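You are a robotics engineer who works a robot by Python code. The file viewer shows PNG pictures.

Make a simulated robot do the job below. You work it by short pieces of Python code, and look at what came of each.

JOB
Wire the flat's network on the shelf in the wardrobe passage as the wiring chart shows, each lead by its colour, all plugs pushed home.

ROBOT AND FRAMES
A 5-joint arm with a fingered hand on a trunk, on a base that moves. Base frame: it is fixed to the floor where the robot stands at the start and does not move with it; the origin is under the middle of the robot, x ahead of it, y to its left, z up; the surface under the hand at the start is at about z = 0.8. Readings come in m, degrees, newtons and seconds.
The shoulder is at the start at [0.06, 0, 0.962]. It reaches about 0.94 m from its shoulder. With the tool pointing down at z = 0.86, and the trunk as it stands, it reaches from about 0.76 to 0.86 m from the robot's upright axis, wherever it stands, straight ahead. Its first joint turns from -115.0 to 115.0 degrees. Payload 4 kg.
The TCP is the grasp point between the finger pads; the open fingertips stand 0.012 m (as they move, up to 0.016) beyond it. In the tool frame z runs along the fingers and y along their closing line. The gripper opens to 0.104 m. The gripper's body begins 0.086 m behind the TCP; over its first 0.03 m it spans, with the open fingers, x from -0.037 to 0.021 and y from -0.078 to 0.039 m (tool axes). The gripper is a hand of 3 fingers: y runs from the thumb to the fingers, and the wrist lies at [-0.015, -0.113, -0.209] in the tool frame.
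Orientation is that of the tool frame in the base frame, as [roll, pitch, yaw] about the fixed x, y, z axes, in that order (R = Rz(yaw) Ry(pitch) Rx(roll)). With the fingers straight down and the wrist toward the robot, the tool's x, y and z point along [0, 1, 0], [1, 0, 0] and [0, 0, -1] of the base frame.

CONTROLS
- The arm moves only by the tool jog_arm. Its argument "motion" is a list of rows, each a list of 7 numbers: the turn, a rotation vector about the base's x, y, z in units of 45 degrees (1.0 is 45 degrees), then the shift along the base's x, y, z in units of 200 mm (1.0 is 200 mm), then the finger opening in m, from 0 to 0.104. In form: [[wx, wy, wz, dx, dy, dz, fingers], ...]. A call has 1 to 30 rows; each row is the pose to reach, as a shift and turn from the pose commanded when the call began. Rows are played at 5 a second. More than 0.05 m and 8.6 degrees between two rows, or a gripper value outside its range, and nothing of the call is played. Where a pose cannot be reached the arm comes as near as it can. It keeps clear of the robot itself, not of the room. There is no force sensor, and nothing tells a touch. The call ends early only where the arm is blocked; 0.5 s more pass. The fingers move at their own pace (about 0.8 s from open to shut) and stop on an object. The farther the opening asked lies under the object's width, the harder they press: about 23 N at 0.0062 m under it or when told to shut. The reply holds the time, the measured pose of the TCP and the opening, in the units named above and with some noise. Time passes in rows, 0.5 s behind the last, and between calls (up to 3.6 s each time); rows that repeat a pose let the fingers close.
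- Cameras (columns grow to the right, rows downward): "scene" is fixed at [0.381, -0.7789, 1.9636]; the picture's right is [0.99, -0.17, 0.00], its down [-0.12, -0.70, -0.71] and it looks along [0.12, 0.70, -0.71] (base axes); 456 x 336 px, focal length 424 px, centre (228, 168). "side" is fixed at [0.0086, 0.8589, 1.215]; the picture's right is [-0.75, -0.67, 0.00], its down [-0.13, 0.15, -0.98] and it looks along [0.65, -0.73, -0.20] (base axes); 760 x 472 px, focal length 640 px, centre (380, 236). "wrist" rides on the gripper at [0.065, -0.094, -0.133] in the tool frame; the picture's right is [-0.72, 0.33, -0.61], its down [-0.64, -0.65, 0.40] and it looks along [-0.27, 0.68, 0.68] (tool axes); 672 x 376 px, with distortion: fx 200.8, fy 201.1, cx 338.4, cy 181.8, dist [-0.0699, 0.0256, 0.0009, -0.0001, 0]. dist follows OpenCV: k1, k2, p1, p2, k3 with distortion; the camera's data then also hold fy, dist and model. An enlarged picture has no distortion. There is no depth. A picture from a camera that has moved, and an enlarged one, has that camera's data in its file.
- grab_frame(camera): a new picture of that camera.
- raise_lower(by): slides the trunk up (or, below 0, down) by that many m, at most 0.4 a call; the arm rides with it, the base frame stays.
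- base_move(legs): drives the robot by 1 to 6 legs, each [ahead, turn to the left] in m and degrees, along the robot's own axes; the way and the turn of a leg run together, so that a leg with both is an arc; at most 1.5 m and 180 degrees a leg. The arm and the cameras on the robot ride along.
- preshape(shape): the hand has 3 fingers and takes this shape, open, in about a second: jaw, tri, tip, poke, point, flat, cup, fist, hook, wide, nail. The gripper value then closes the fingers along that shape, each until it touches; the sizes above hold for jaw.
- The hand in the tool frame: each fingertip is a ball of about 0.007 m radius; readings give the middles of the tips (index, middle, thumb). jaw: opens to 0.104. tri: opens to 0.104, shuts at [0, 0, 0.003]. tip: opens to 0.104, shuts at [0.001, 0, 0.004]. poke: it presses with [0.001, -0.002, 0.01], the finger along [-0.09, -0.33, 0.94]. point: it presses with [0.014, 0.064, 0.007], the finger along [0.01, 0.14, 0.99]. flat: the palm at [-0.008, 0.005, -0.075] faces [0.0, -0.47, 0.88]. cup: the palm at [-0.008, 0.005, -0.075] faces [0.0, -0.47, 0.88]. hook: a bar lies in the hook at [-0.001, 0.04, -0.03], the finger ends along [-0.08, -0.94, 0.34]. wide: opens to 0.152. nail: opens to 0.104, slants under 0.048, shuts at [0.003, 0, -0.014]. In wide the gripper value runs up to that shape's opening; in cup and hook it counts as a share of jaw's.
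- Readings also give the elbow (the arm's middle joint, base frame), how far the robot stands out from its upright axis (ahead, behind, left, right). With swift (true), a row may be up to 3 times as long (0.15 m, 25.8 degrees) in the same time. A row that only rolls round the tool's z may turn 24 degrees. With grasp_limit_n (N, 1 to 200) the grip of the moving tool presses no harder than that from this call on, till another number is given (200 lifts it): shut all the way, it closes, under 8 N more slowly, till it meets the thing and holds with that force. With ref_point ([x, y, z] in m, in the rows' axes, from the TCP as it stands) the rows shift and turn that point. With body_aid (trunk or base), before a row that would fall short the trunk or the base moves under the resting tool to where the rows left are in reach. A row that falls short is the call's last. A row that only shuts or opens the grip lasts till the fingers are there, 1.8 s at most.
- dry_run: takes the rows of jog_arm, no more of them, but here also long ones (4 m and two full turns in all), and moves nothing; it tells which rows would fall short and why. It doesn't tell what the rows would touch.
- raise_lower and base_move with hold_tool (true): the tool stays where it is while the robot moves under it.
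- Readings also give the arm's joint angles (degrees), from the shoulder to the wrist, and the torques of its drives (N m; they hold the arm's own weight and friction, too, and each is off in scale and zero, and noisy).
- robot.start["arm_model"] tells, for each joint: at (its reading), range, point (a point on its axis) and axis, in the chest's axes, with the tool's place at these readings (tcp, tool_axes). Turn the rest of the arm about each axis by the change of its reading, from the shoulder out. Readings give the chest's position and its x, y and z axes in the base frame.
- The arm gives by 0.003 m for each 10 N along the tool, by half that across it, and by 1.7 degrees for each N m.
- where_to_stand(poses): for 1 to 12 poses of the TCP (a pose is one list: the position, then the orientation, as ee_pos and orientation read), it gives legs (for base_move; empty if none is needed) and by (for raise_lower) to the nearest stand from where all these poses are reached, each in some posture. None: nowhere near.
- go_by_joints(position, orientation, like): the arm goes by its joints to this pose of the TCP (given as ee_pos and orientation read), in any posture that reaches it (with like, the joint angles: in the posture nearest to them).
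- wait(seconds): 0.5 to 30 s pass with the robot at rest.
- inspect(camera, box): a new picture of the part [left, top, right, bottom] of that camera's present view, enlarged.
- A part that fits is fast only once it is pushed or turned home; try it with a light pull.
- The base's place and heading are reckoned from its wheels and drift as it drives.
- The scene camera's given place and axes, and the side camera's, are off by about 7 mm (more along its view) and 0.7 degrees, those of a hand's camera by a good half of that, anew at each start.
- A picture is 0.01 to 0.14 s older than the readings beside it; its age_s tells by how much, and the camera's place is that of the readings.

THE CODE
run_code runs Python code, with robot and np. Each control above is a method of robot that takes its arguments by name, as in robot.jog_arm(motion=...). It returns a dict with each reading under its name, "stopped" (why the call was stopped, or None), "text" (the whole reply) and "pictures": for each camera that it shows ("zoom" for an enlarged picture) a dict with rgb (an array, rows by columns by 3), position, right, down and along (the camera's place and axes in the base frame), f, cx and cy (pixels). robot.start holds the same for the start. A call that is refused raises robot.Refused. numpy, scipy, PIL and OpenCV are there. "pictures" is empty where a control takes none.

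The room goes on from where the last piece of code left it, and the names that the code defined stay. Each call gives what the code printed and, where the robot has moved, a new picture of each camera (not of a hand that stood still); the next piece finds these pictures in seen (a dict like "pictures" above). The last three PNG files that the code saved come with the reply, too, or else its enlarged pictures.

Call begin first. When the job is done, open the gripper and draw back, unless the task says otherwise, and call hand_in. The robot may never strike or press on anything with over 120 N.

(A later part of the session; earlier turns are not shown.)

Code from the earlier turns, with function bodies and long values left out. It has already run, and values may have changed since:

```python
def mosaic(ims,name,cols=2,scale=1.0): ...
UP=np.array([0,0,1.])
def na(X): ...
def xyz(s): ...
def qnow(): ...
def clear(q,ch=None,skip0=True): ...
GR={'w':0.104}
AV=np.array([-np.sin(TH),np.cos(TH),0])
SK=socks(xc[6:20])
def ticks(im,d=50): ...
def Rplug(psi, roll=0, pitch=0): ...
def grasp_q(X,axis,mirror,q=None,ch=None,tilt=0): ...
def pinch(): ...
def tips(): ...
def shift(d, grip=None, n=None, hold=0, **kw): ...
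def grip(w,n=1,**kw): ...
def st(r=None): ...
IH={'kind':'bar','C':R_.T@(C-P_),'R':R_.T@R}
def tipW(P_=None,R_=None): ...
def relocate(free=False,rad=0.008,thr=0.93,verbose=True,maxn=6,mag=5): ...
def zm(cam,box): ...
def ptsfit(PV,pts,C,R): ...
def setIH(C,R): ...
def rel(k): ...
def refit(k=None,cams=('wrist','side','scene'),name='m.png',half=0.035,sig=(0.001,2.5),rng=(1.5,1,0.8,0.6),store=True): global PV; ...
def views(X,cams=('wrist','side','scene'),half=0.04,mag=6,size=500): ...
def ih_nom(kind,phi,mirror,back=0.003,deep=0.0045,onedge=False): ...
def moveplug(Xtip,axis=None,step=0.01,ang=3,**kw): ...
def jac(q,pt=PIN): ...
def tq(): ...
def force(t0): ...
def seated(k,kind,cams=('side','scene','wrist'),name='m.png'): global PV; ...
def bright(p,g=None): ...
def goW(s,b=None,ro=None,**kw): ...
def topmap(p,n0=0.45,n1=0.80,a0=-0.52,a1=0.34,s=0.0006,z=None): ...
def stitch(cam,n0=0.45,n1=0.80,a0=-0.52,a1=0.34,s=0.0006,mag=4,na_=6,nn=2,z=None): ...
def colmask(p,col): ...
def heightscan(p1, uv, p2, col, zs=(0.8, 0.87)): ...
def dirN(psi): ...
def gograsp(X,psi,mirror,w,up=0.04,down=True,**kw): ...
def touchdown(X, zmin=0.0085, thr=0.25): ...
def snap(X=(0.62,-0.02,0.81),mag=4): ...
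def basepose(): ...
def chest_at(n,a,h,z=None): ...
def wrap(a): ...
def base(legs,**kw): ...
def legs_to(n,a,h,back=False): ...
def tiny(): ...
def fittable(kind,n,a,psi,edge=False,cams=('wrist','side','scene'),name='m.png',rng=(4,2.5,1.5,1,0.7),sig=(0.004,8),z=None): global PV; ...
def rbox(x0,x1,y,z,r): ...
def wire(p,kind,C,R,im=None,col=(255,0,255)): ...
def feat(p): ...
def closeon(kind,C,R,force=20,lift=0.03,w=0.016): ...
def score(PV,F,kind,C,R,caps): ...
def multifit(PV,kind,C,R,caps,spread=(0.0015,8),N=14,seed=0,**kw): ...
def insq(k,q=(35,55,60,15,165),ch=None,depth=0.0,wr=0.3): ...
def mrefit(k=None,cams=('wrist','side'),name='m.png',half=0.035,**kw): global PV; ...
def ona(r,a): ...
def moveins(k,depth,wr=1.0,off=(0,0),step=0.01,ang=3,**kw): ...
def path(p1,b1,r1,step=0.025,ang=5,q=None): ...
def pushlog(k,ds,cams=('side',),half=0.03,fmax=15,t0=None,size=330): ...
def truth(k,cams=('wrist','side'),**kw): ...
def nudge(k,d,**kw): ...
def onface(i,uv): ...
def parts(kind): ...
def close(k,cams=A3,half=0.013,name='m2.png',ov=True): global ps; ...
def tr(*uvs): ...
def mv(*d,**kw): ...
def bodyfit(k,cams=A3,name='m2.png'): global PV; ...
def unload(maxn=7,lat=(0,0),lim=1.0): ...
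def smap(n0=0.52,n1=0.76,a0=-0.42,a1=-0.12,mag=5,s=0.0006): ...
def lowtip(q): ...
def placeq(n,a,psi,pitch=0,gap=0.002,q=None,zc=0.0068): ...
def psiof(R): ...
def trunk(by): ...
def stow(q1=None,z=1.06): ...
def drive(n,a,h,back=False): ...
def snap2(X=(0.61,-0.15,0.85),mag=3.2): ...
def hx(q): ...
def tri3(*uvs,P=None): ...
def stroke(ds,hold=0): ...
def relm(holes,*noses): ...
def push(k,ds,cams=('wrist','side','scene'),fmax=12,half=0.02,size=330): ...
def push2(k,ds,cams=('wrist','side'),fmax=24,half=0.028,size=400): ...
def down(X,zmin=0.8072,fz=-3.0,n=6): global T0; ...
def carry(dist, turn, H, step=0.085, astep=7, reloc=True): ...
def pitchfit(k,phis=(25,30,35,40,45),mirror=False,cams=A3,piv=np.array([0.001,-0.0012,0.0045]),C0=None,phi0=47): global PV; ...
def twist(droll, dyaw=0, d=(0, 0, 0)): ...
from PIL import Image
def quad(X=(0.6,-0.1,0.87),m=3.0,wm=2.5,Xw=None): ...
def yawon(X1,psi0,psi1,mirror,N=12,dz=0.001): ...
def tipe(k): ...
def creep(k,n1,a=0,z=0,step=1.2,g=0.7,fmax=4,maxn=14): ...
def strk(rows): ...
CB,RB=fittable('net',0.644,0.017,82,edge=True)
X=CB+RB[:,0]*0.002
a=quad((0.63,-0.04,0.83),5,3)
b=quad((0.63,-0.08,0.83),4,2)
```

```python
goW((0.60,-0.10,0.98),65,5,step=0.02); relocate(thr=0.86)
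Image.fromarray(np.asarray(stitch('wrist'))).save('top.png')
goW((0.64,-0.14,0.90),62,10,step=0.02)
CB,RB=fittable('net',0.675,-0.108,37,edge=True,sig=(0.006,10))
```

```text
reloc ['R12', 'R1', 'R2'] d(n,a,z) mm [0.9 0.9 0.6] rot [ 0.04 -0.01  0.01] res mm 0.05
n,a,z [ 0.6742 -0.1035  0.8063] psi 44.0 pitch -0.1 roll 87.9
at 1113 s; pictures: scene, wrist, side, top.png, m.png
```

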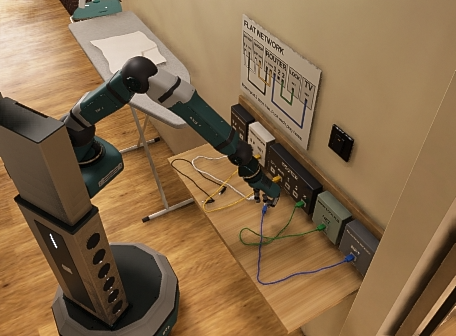

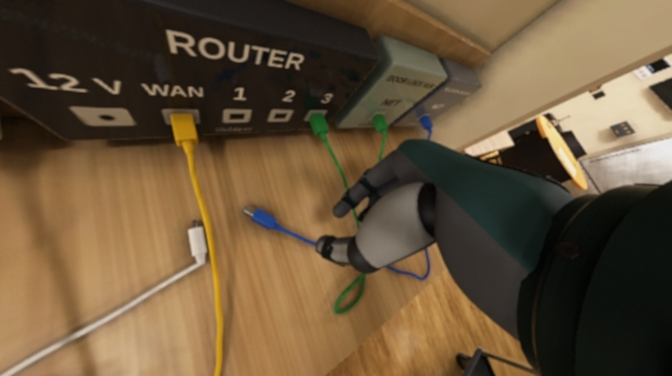

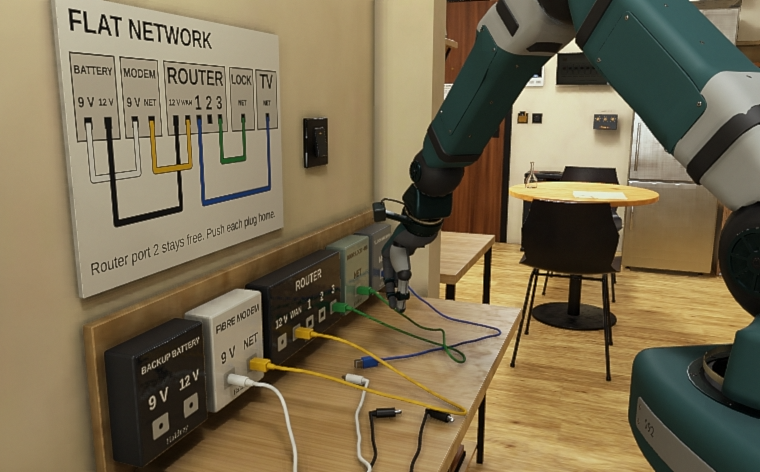

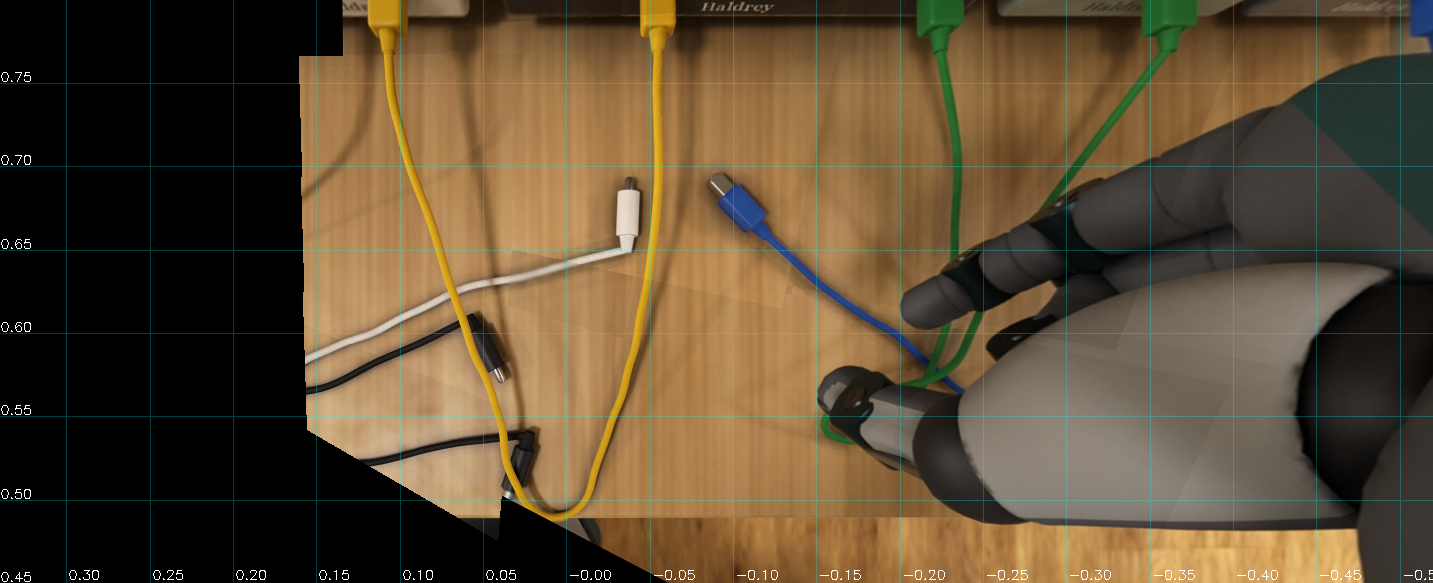

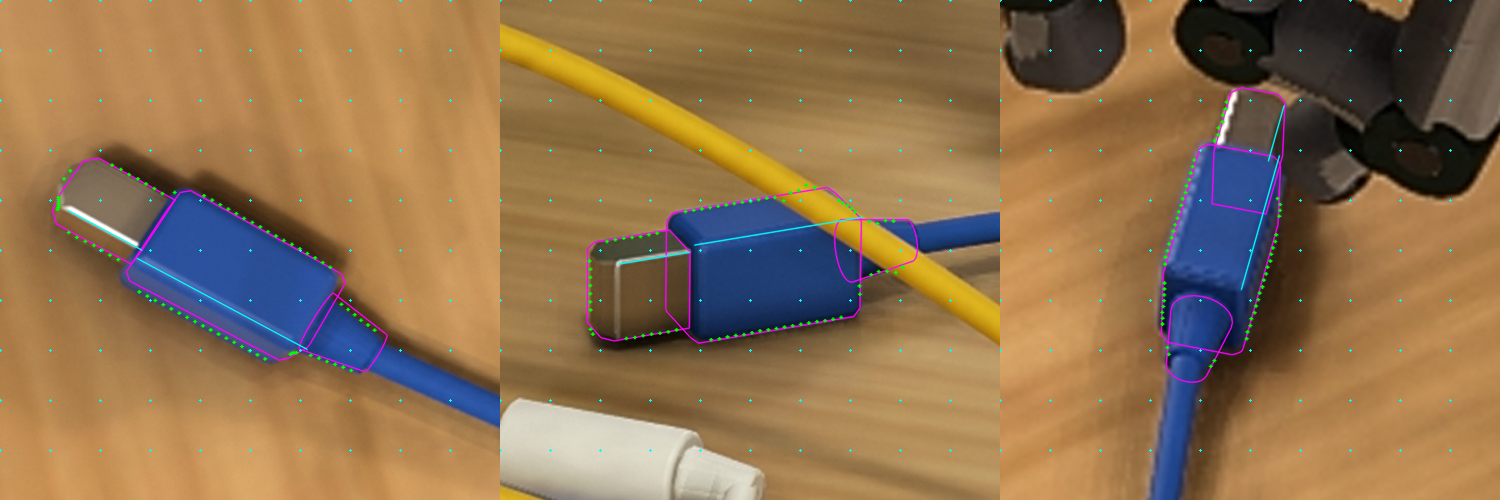

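```python
u=dirN(44-90); X=CB+u*0.016; X[2]=0.8155
gograsp(X,44,False,0.05,up=0.04); shift(X-pinch(),n=3); print(tips(),na(CB)); 
th=xyz(tips()[1]); d0=(CB-th)@u-0.006-0.007; print('gap',d0)
a=views(CB,half=0.04)
stroke([u*d0]+[u*(d0+du/1000)+UP*dz/1000 for du,dz in[(2,1.8),(4,3.2),(6,4.2),(8,4.8),(10,5.0),(12,5.0),(14,4.6),(16,4),(18,3)]])
b=views(CB,half=0.04); mosaic(a+b,'m.png',3)
```

```text
q [68.  49.9 96.  -3.2  8.7] phi 5.3 err 0.00 (np.float64(0.0456), 'h1', 'shelf')
[[ 0.7081 -0.1383  0.8137]
 [ 0.6632 -0.0927  0.8149]] [ 0.6742 -0.1035  0.8063]
gap 0.0024200325512497385
at 1119 s; pictures: scene, wrist, side, m.png
```

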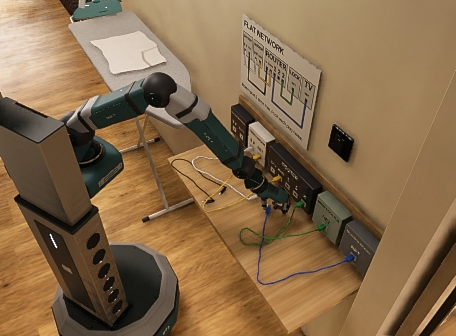

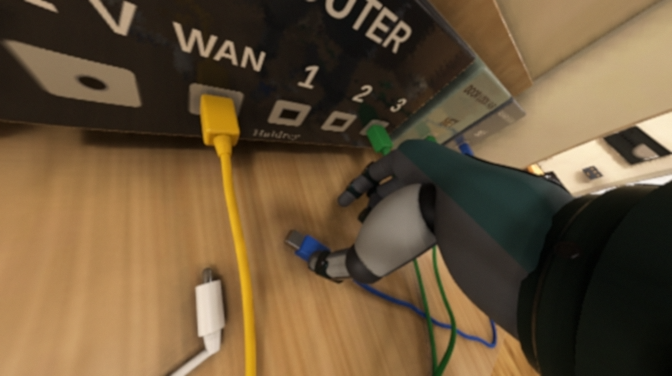

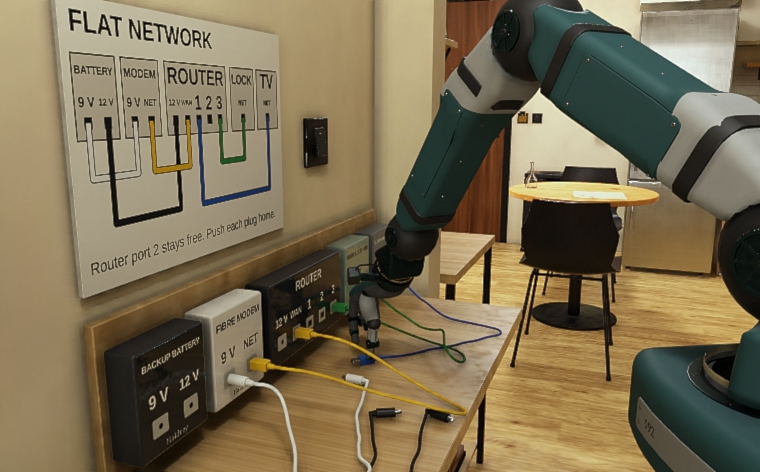

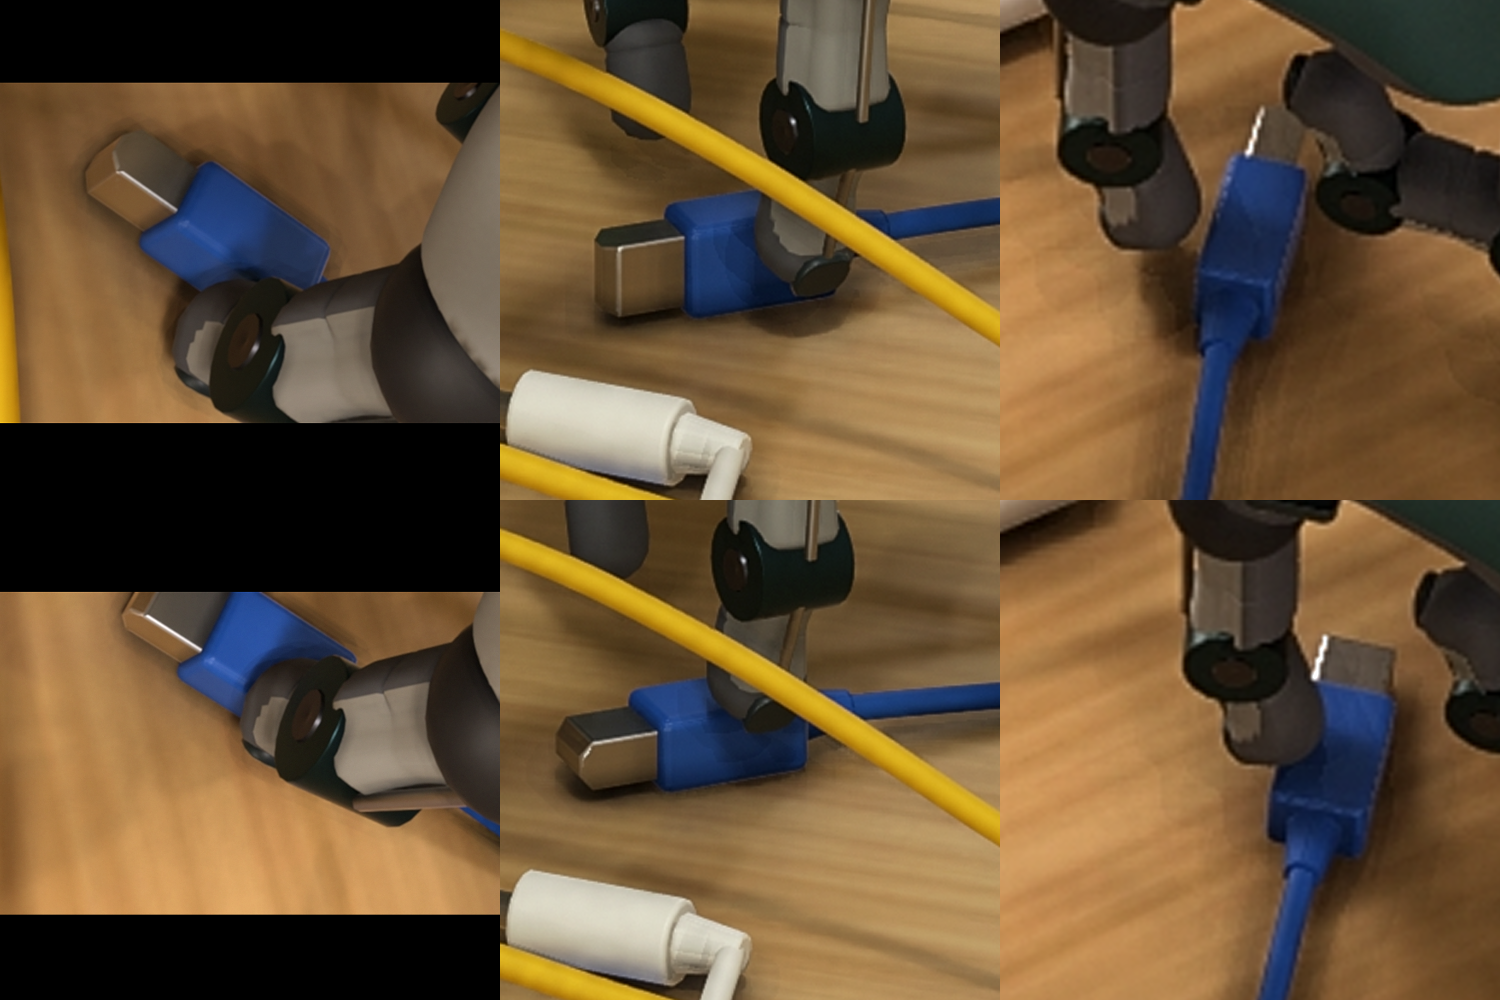

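```python
shift(UP*0.03,n=3); GR['w']=0.026; goW((0.55,-0.13,0.98),62,10,step=0.025)
ih_nom('net',44,False)
for b in[(0.21,0.36,35),(0.2,0.38,35),(0.22,0.38,35)]:
    ch=chest_at(*b); q,eu,e=insq('R1',(82,55,90,-20,57),ch); print(b,q.round(0),eu,round(e,2),clear(q,ch))
stow(85); drive(0.21,0.37,35)
goW((0.62,-0.10,0.95),62,10,step=0.025); relocate(thr=0.86,free=True,rad=0.02,mag=3.5); relocate(thr=0.86); print(basepose())
```

```text
(0.21, 0.36, 35) [ 83.  51. 100. -26.  57.] [-1.4  0.1 -0.3] 0.02 (np.float64(0.0452), 'h1', 'dev')
(0.2, 0.38, 35) [ 84.  53.  95. -24.  56.] [-2.1  0.2 -0.4] 0.03 (np.float64(0.0452), 'h1', 'dev')
(0.22, 0.38, 35) [ 85.  52.  98. -28.  55.] [-3.8  0.4 -0.8] 0.07 (np.float64(0.0453), 'h1', 'dev')
[[  0.    30.67]
 [  0.15   0.  ]
 [  0.   -24.5 ]]
base [ 0.209  0.366 34.746] dt 4.2  []
reloc ['R12', 'R1', 'R2'] d(n,a,z) mm [-1.1 -2.6  0.3] rot [-0.01 -0.01 -0.06] res mm 0.05
reloc ['R12', 'R1', 'R2'] d(n,a,z) mm [-0.1  0.   0. ] rot [ 0.    0.   -0.01] res mm 0.08
[ 0.2084  0.3638 34.7261]
at 1131 s; pictures: scene, wrist, side, 3376_zoom.png, 3377_zoom.png, 3378_zoom.png
```

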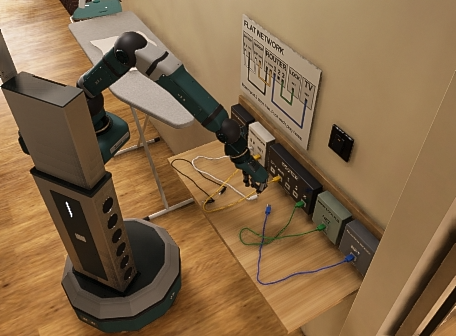

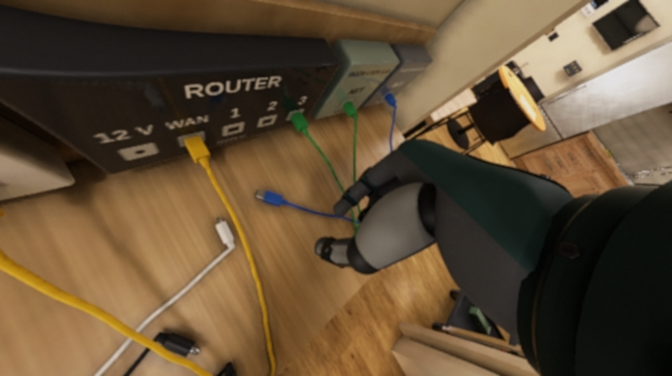

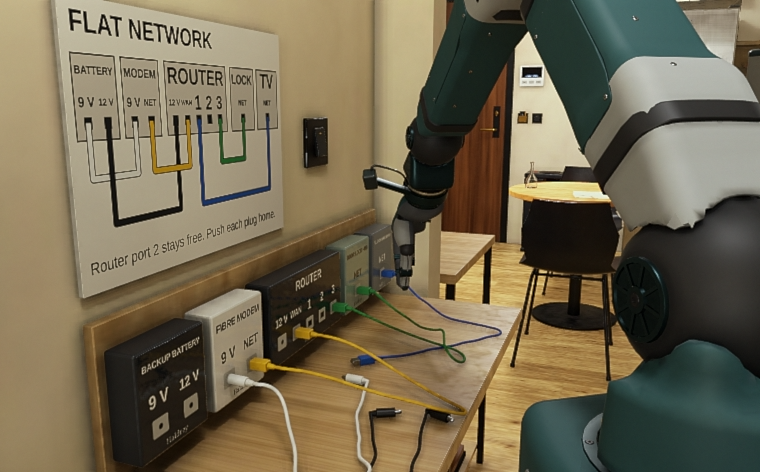

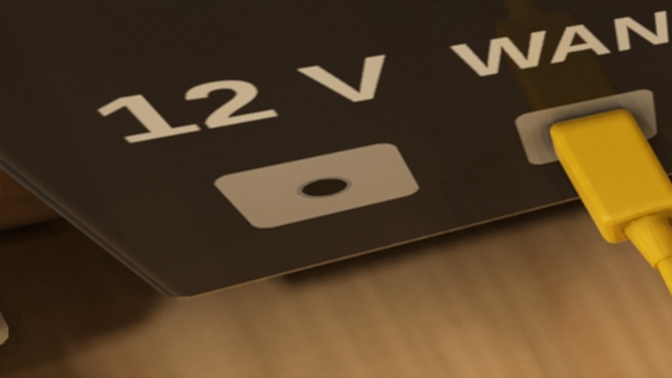

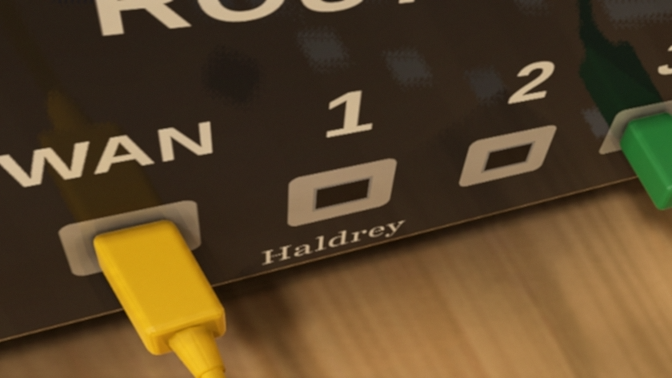

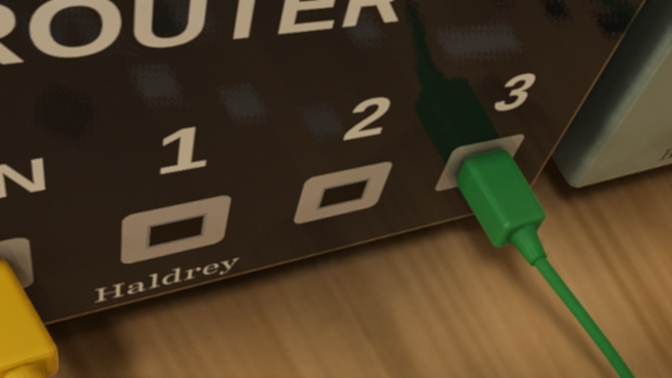

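```python
goW((0.65,-0.125,0.90),62,0,step=0.02)
CB,RB=fittable('net',0.684,-0.114,44)
X=CB-RB[:,0]*0.0035; X[2]=0.8075; p0=psiof(RB)
for psi in(0,-3,-6): print(psi,grasp_q(xyz((0.715,-0.12,0.8075)),dirN(psi),False,np.array([85,55,90,-20,50.]))[1:])
gograsp(X,p0,False,0.026,up=0.04); down(X)
grip(0.019,2); grip(0.0,grasp_limit_n=6); st()
yawon(xyz((0.70,-0.118,0)),p0,18,False,9,dz=0.0005)
ps=views(pinch(),half=0.035); mosaic([ticks(p['rgb']) for p in ps],'m2.png',3)
```

```text
n,a,z [ 0.6832 -0.1135  0.8047] psi 47.2 pitch -0.2 roll -1.8
0 (np.float64(36.82535396265637), np.float64(6.828155062346771e-12))
-3 (np.float64(41.66976457674305), np.float64(4.858768965767478e-13))
-6 (np.float64(47.47077953555996), np.float64(4.057930555231781e-13))
q [ 85.9  55.3  85.6   1.7 -10.2] phi -6.1 err 0.00 (np.float64(0.0351), 'h1', 'shelf')
[ 0.6814 -0.1176  0.8112] [-0.2 -0.2 -0.2]
[ 0.681  -0.1163  0.8089] [0.  1.  0.5]
[ 0.6816 -0.1168  0.8085] [-1.8  0.1 -0.1]
[ 0.6795 -0.1154  0.8082] [-2.9  0.9 -1.2]
[ 0.6795 -0.1158  0.808 ] [-2.1  1.3 -1.9]
[ 0.6815 -0.1162  0.8069] [-0.3  0.3 -4.7]
pinch [ 0.6811 -0.1168  0.808 ] w 0.0168 tips [[0.6, 12.0, 3.3], [-0.7, -15.1, 2.4]] tq [ -0.38 -12.16  -4.9   -0.01  -0.05] 
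end q [86.5 56.3 86.2 -2.4 25.6] phi 16.1 (np.float64(0.0362), 'h1', 'shelf')
pinch [ 0.6995 -0.1167  0.8093] w 0.0158 tips [[0.6, 12.0, 3.3], [-0.9, -15.2, 3.8]] tq [ -1.75 -12.9   -6.01  -0.57   0.03]
at 1145 s; pictures: scene, wrist, side, m.png, m2.png
```

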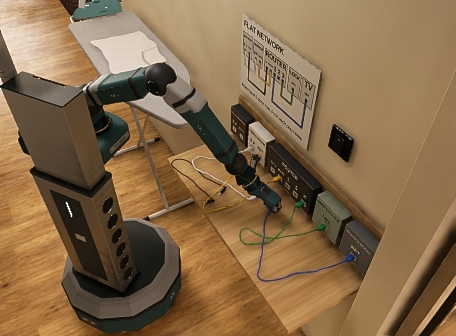

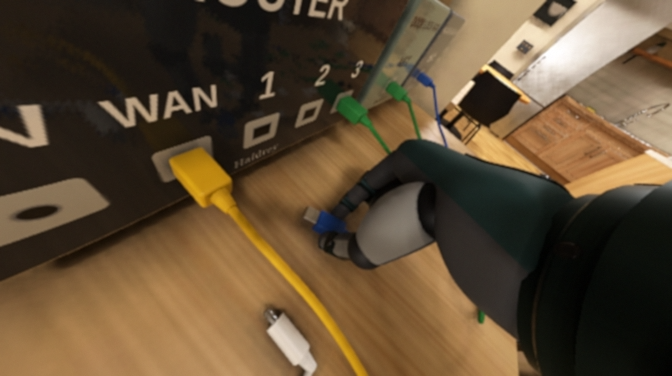

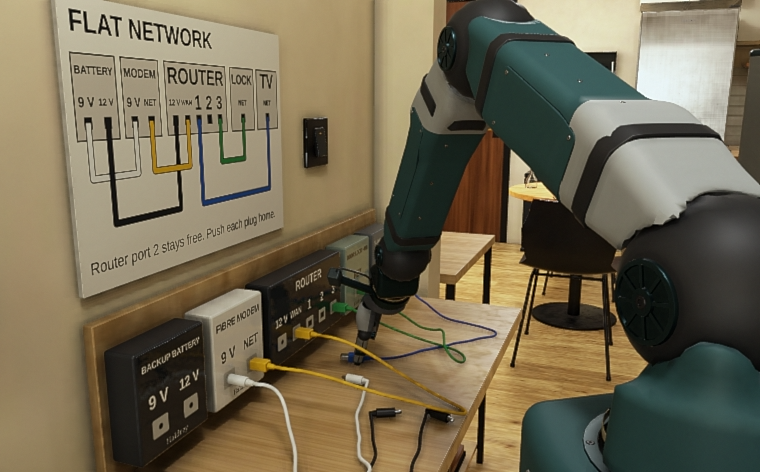

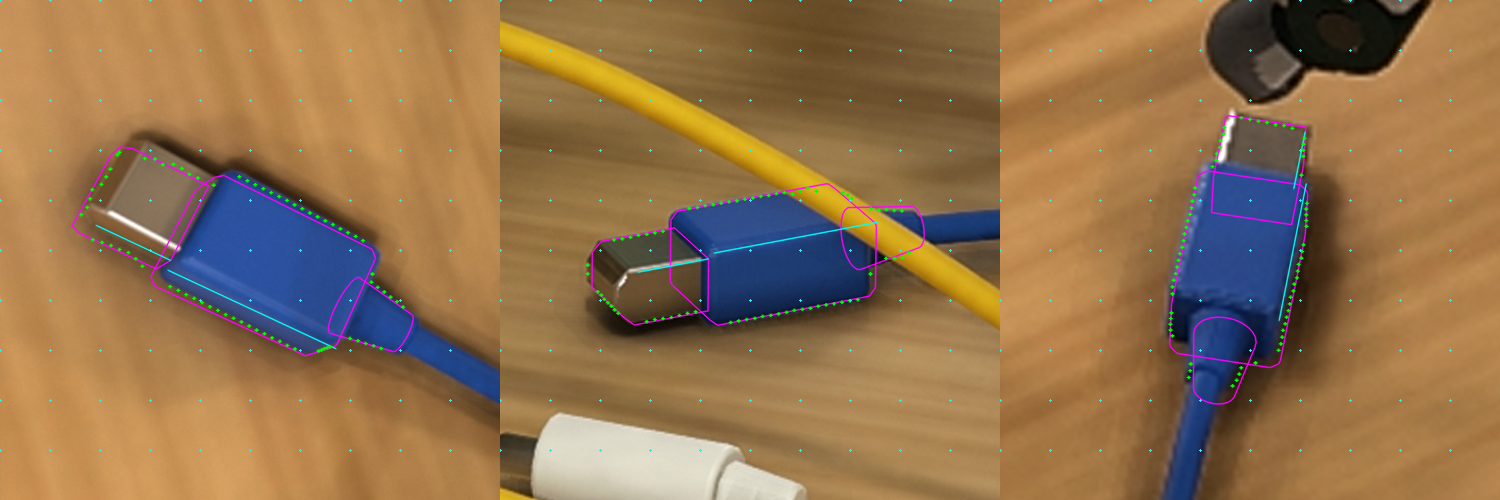

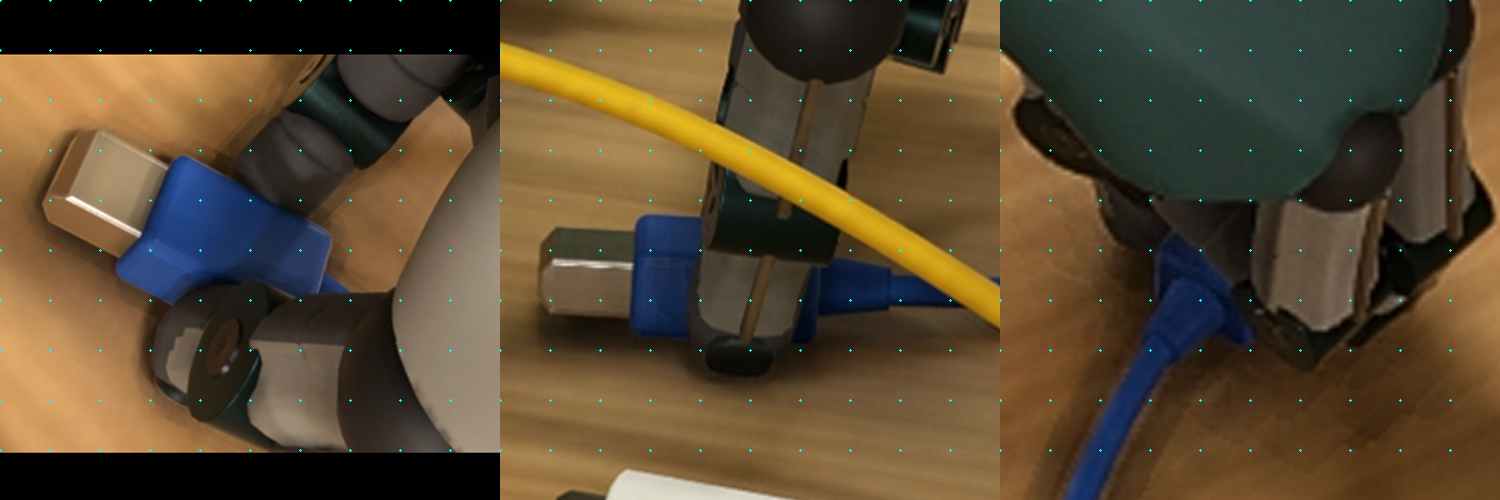

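```python
yawon(xyz((0.715,-0.118,0)),18,-4.5,False,12,dz=-0.001)
grip(0,grasp_limit_n=22); robot.wait(seconds=0.5); shift(UP*0.025,n=4); relocate(thr=0.86)
IH['kind']='net'; setIH(pinch()+dirN(0)*0.004-UP*0.002,Rplug(0)); refit(sig=(0.003,6),rng=(3,2,1.5,1,0.8,0.6)); st(); k='R1'; print(insq(k,qnow()))
```

```text
end q [ 86.4  59.1  95.2 -29.4  58.3] phi 44.2 (np.float64(0.0174), 'h3', 'shelf')
pinch [ 0.7148 -0.1178  0.8072] w 0.0165 tips [[1.5, 10.6, 2.9], [2.7, -13.0, 1.7]] tq [ -0.72 -11.94  -3.9   -0.19  -0.19] 
reloc ['R1', 'R2'] d(n,a,z) mm [-0.2  1.2 -0.7] rot [-0.02  0.01  0.01] res mm 0.01
n,a,z [ 0.7193 -0.118   0.8272] psi 0.0 pitch 0.0 roll 0.0 | in hand: C [ 1.4 -0.3  8.7] phi 44.4 skew -4.6
n,a,z [ 0.7167 -0.1142  0.8271] psi -0.3 pitch -5.4 roll 0.5 | in hand: C [-0.9 -3.9  6.7] phi 39.0 skew -4.2
pinch [ 0.7155 -0.118   0.8293] w 0.0117 tips [[1.3, 9.8, 2.8], [0.2, -13.5, 3.0]] tq [ -0.1  -14.    -5.73  -1.09  -0.05] 
(array([83.3437, 50.6705, 92.6835, -9.733 , 60.2309]), array([ 8.4, -0.9,  1.2]), np.float64(0.09503292110976175))
at 1151 s; pictures: scene, wrist, side, m.png
```

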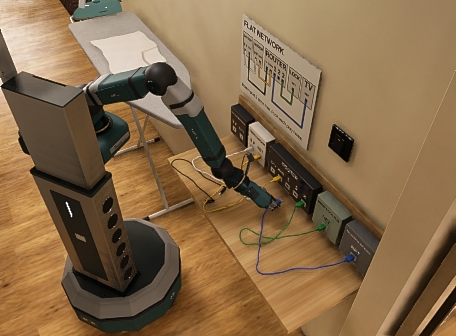

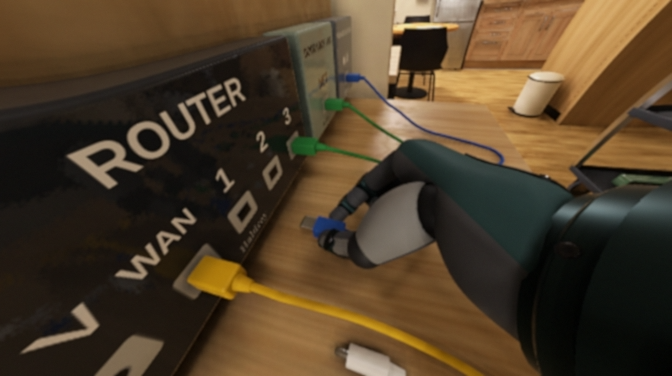

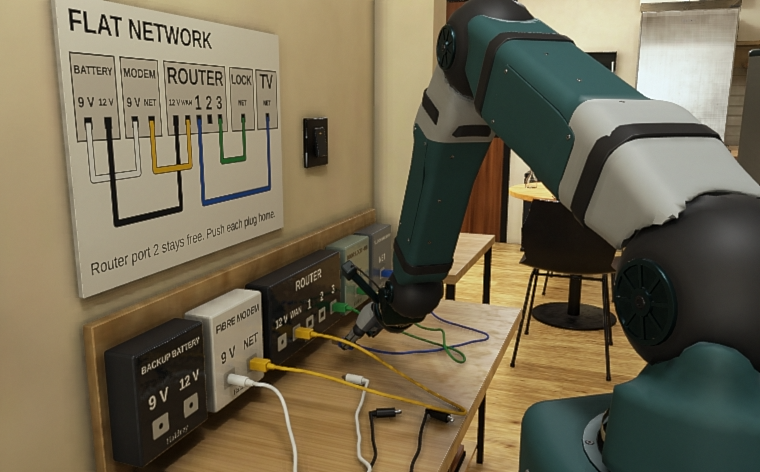

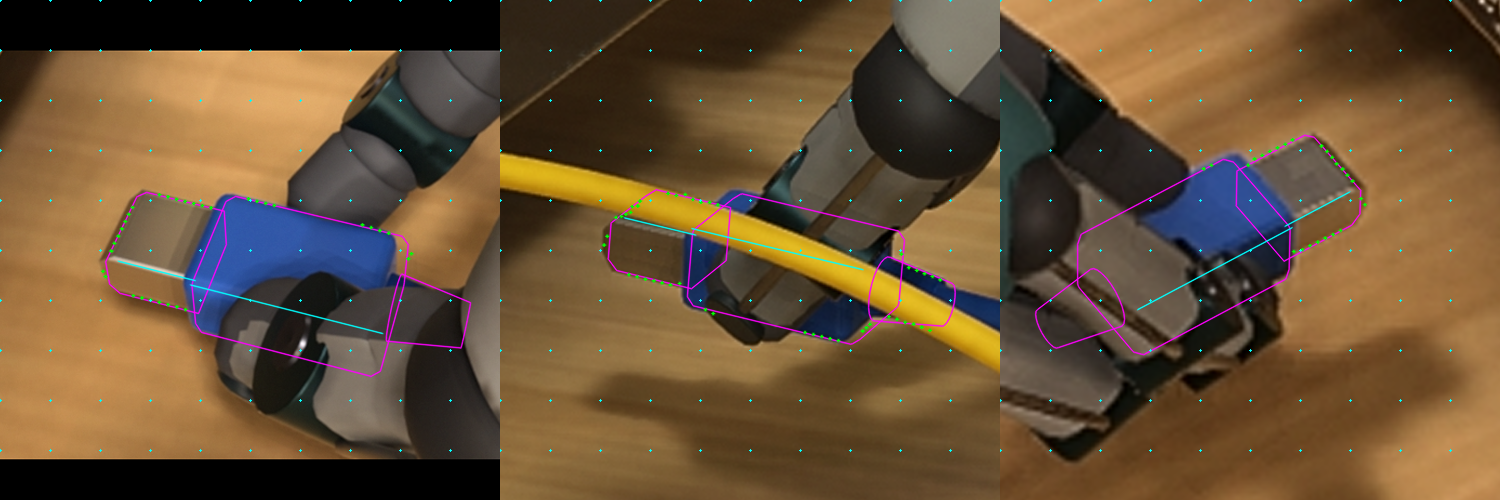

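```python
shift(xyz((0.70,-0.115,0.865))-pinch(),n=5)
carry(0.045,8,(0.70,-0.115,0.865))
moveins(k,-0.035,wr=2); moveins(k,-0.018,wr=2); relocate(thr=0.86); refit(k,sig=(0.002,4),rng=(2.5,1.5,1,0.8,0.6)); print(insq(k,qnow()))
```

```text
reloc ['R1', 'R2'] d(n,a,z) mm [1.4 1.4 0.3] rot [ 0.01 -0.   -0.02] res mm 0.0
base [ 0.244  0.394 42.717] q [ 99.   50.5  99.4 -25.2  58. ] w 0.0105
reloc ['R12', 'R1', 'R2'] d(n,a,z) mm [-0.6 -1.2  0.7] rot [-0.06 -0.03  0.16] res mm 0.15
n,a,z [ 0.731  -0.0938  0.8682] psi 1.3 pitch -7.7 roll -2.9 | in hand: C [ 2.5 -3.8  5.7] phi 31.7 skew -4.3
tip-socket mm [-17.9  -0.8   7.9] psi 1.3 pitch -7.7 roll -2.9 w 0.0106 tq [ -0.55 -14.08  -6.52  -1.08   0.03] tips [[2.2, 8.6, 2.8], [0.8, -13.9, 3.1]]
(array([95.0434, 51.904 , 86.2049,  2.0709, 54.2819]), array([ 7.9, -0.9,  1. ]), np.float64(0.07645604589497144))
at 1167 s; pictures: scene, wrist, side, m.png
```

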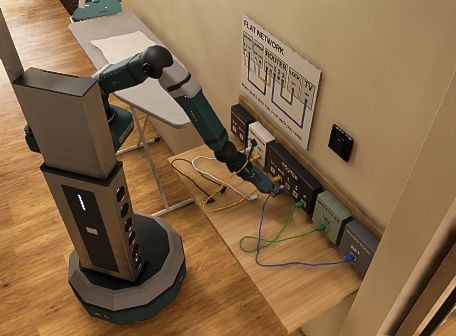

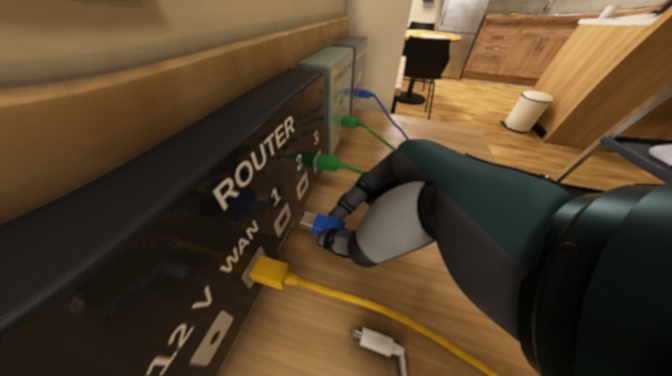

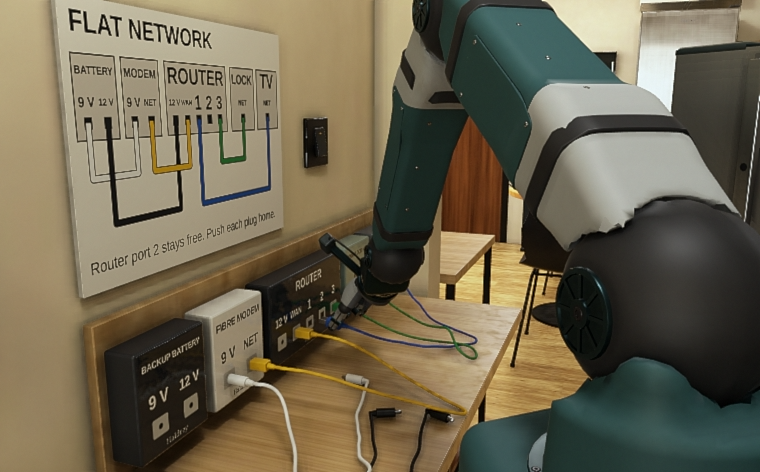

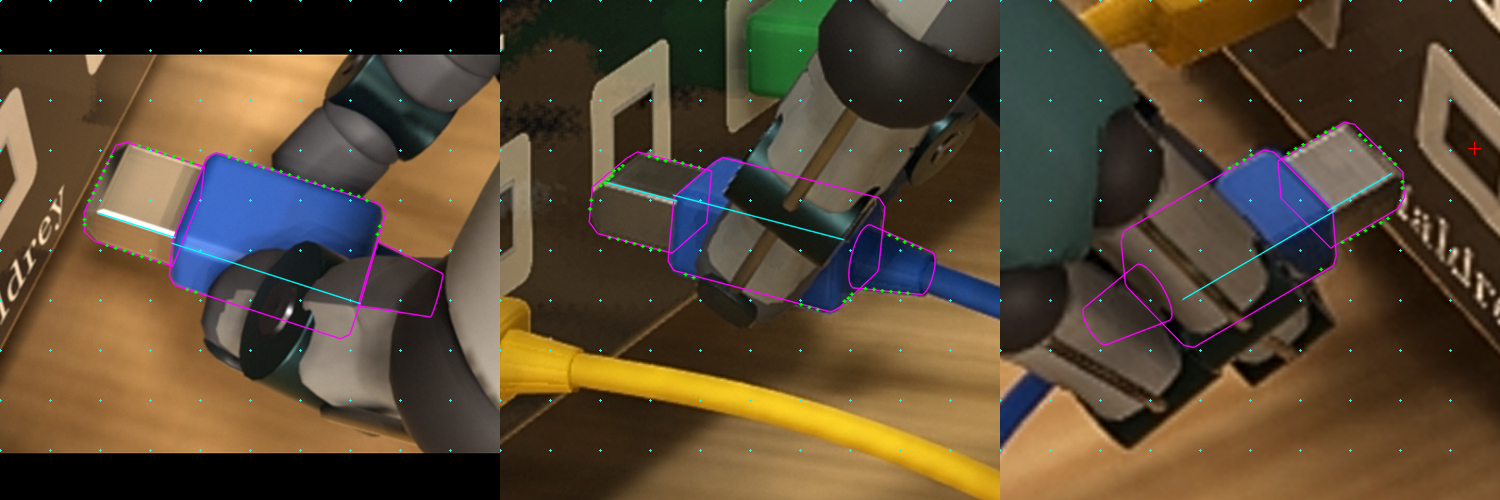

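```python
moveins(k,-0.012,wr=4); relocate(thr=0.86); refit(k,sig=(0.0015,4),rng=(2,1.5,1,0.8,0.6)); moveins(k,-0.007,wr=4); T0=tq(); moveins(k,-0.0035,wr=4); close(k,half=0.016)
```

```text
reloc ['R12', 'R1', 'R2'] d(n,a,z) mm [-0.1  0.1 -1.2] rot [ 0.1   0.05 -0.08] res mm 0.07
n,a,z [ 0.7372 -0.0943  0.863 ] psi 4.0 pitch -6.8 roll -0.2 | in hand: C [ 2.7 -3.5  5.4] phi 27.8 skew -4.8
tip-socket mm [-11.8  -0.    2.3] psi 4.0 pitch -6.8 roll -0.2 w 0.011 tq [ -0.2  -13.82  -7.3   -1.07   0.03] tips [[2.2, 8.6, 2.8], [0.8, -13.9, 3.1]]
tip-socket mm [-3.4 -0.3  0.2] psi 5.9 pitch -4.5 roll 0.2 w 0.011 tq [ -0.14 -14.    -6.97  -0.99   0.03] tips [[2.2, 8.6, 2.8], [0.6, -13.0, 3.6]]
   F [ 0.4 -0.9 -0.6]
at 1176 s; pictures: scene, wrist, side, m.png, m2.png
```

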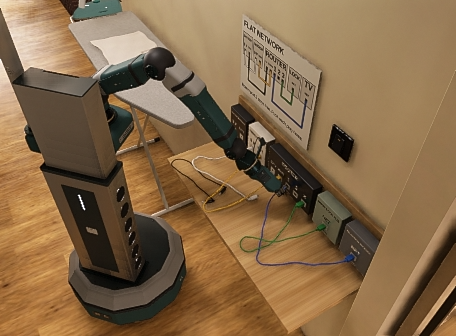

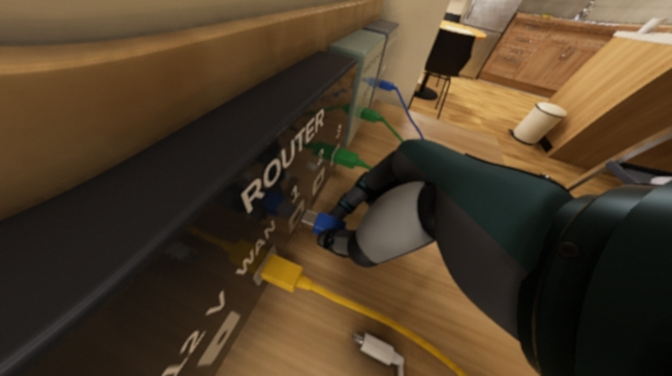

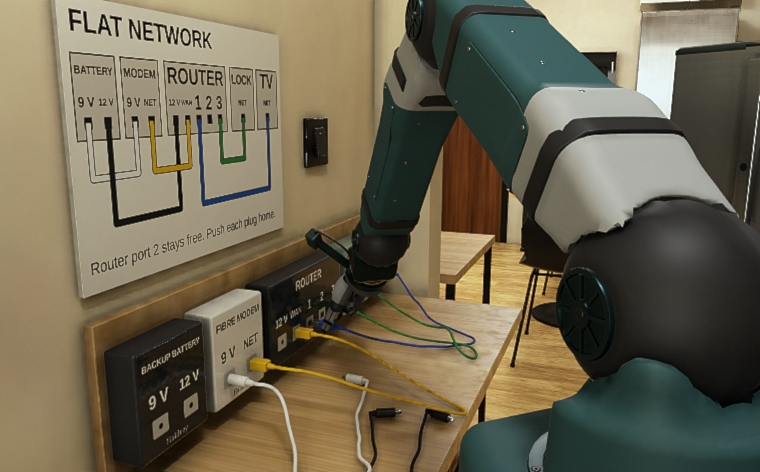

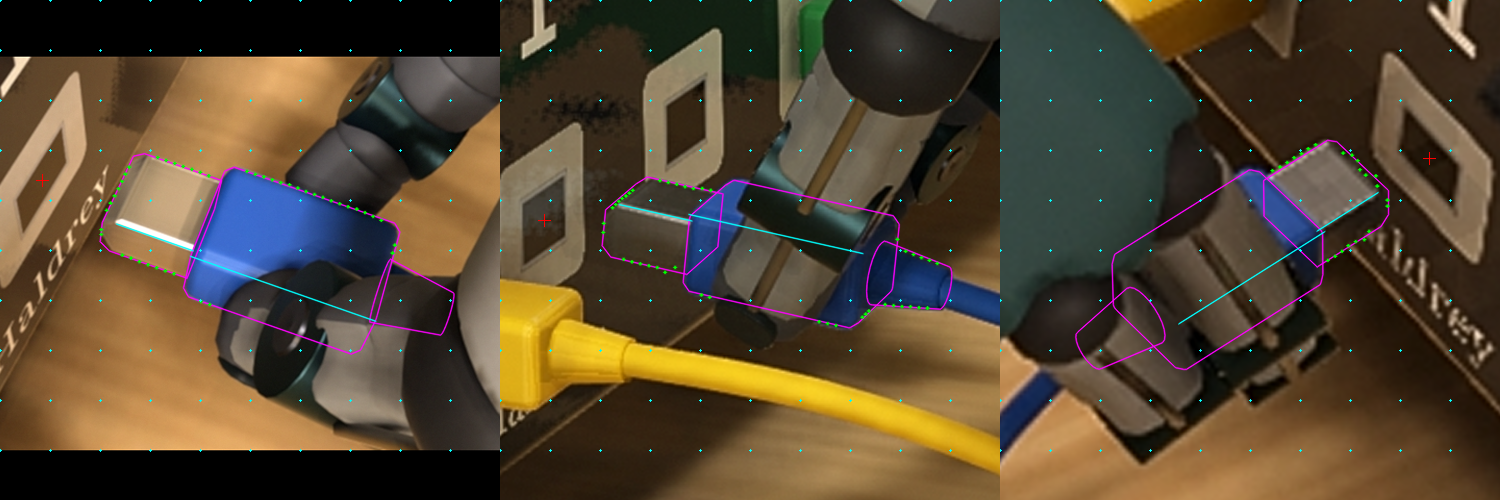

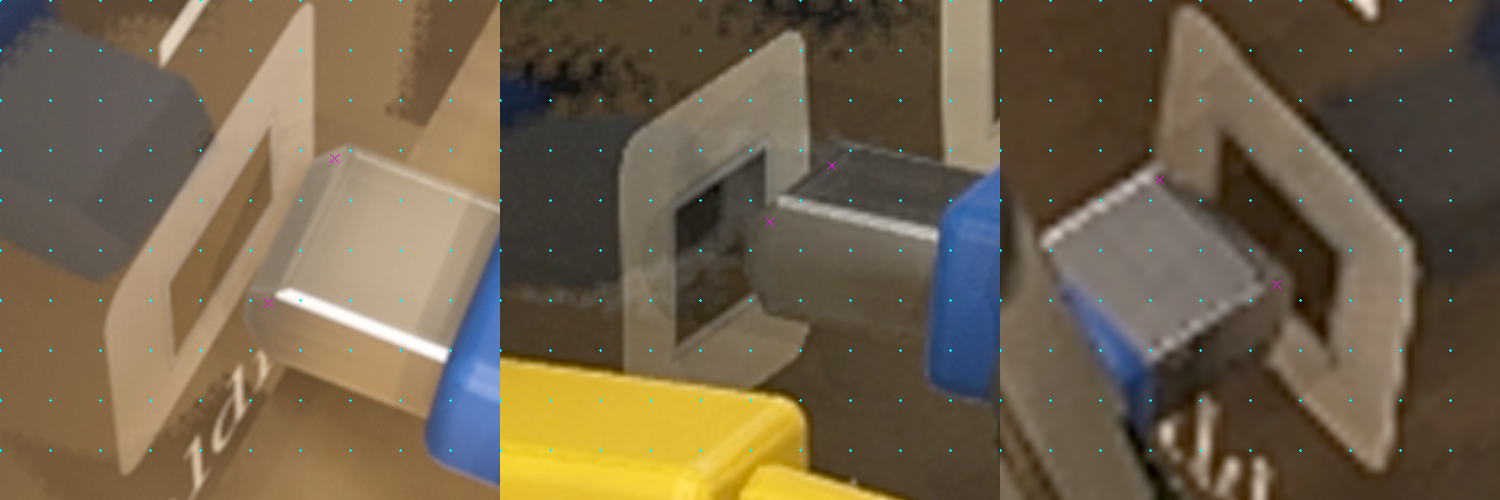

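```python
t0=tipW(); twist(0,-5.5,(-2,0,0)); e=na(t0-tipW())*1000; print(e); mv(*(e+[0,0,-1.2])); T0=tq(); close(k,half=0.016)
```

```text
turn (n,a,z) [-0.2 -8.  -5.7] err 0.0
[ 2.3383  1.7438 -2.4067]
tip-socket mm [-4.4 -1.7  0.5] psi 0.5 pitch -12.6 roll -0.3 w 0.0118 tq [ -0.23 -14.41  -6.72  -1.1   -0.03] tips [[2.2, 8.6, 2.8], [1.4, -13.9, 2.3]]
   F [0. 0. 0.]
at 1183 s; pictures: scene, wrist, side, m2.png
```

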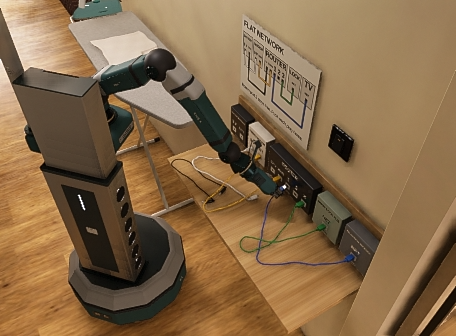

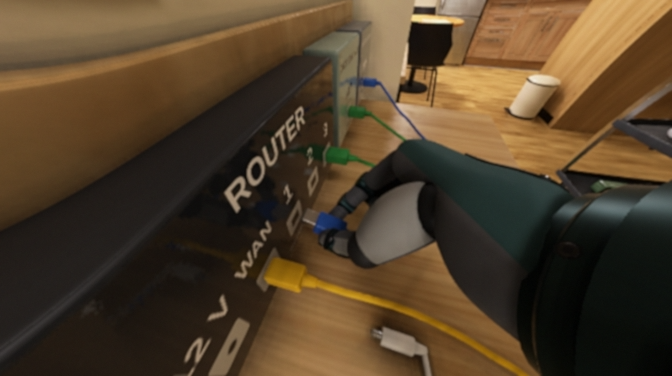

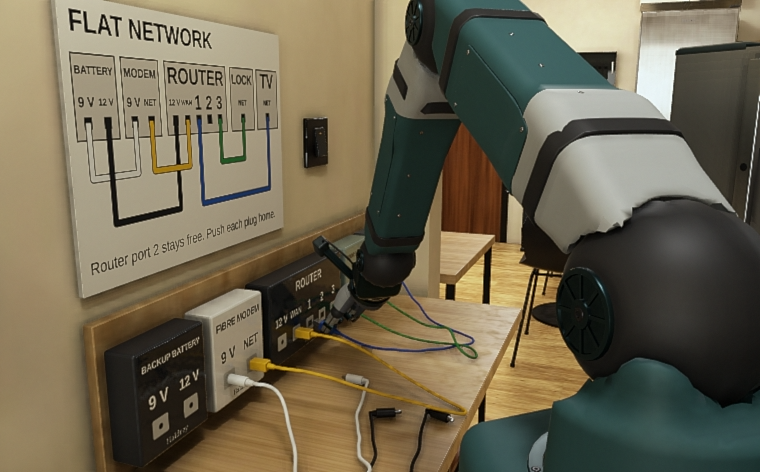

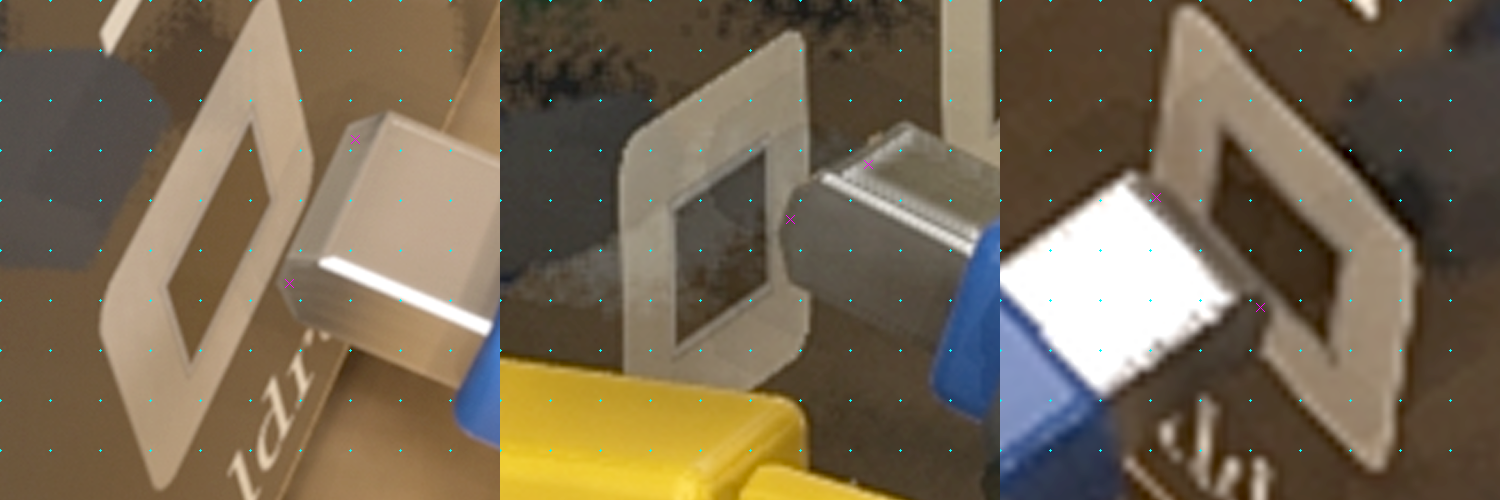

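```python
H1=[{'TL':(163,287),'TR':(253,119),'BL':(191,367)},{'TL':(174,208),'TR':(269,143),'BL':(175,351)},{'TL':(222,127),'TR':(343,256),'BR':(330,348)}]
m=relm(H1,[(322,260),(322,175),(131,174)],[(389,112),(405,122),(240,297)])
m2=relm(H1,[(490,328),(473,246),None])
print(na(pinch()-SK[k])*1000)
```

```text
offs [[-3.0, -2.0], [2.0, -1.0], [1.0, -1.0]]
offs [[1.0, -4.0], [2.0, -5.0], [-2.0, 5.0]]
offs [[0.0, 2.0], [-0.0, 0.0], [1.0, -4.0]]
[-9.39  3.96  7.24] [0.21 0.15 0.09]
[-9.29 -7.86  6.85] [0.02 0.04 0.03]
mean [-9.34 -1.95  7.05]
offs [[-3.0, -2.0], [2.0, -1.0], [1.0, -1.0]]
offs [[1.0, -4.0], [2.0, -5.0], [-2.0, 5.0]]
offs [[0.0, 2.0], [-0.0, 0.0], [1.0, -4.0]]
[-19.83   3.72   3.65] [0.14 0.14]
mean [-19.83   3.72   3.65]
[-32.6332  -5.1183  -6.3294]
at 1183 s; pictures: none, as the robot has not moved
```

```python
strk([(2,1,-2),(4,1.6,-3.6),(5.5,1.8,-4.0),(6.4,2.0,-4.0),(7.0,2.6,-4.0),(7.5,3.0,-4.0),(8.0,2.2,-4.0),(8.4,1.3,-4.0),(8.9,1.9,-3.9),(9.8,2.0,-3.6)])
close(k,half=0.016,ov=False)
```

```text
tip-socket mm [ 5.2  1.1 -3.4] psi 1.1 pitch -12.6 roll -0.2 w 0.0106 tq [ -1.84 -15.32  -7.55  -1.13   0.  ] tips [[1.1, 8.6, 3.2], [-0.2, -12.9, 2.5]]
   F [1.5 1.7 1. ]
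at 1189 s; pictures: scene, wrist, side, m2.png
```

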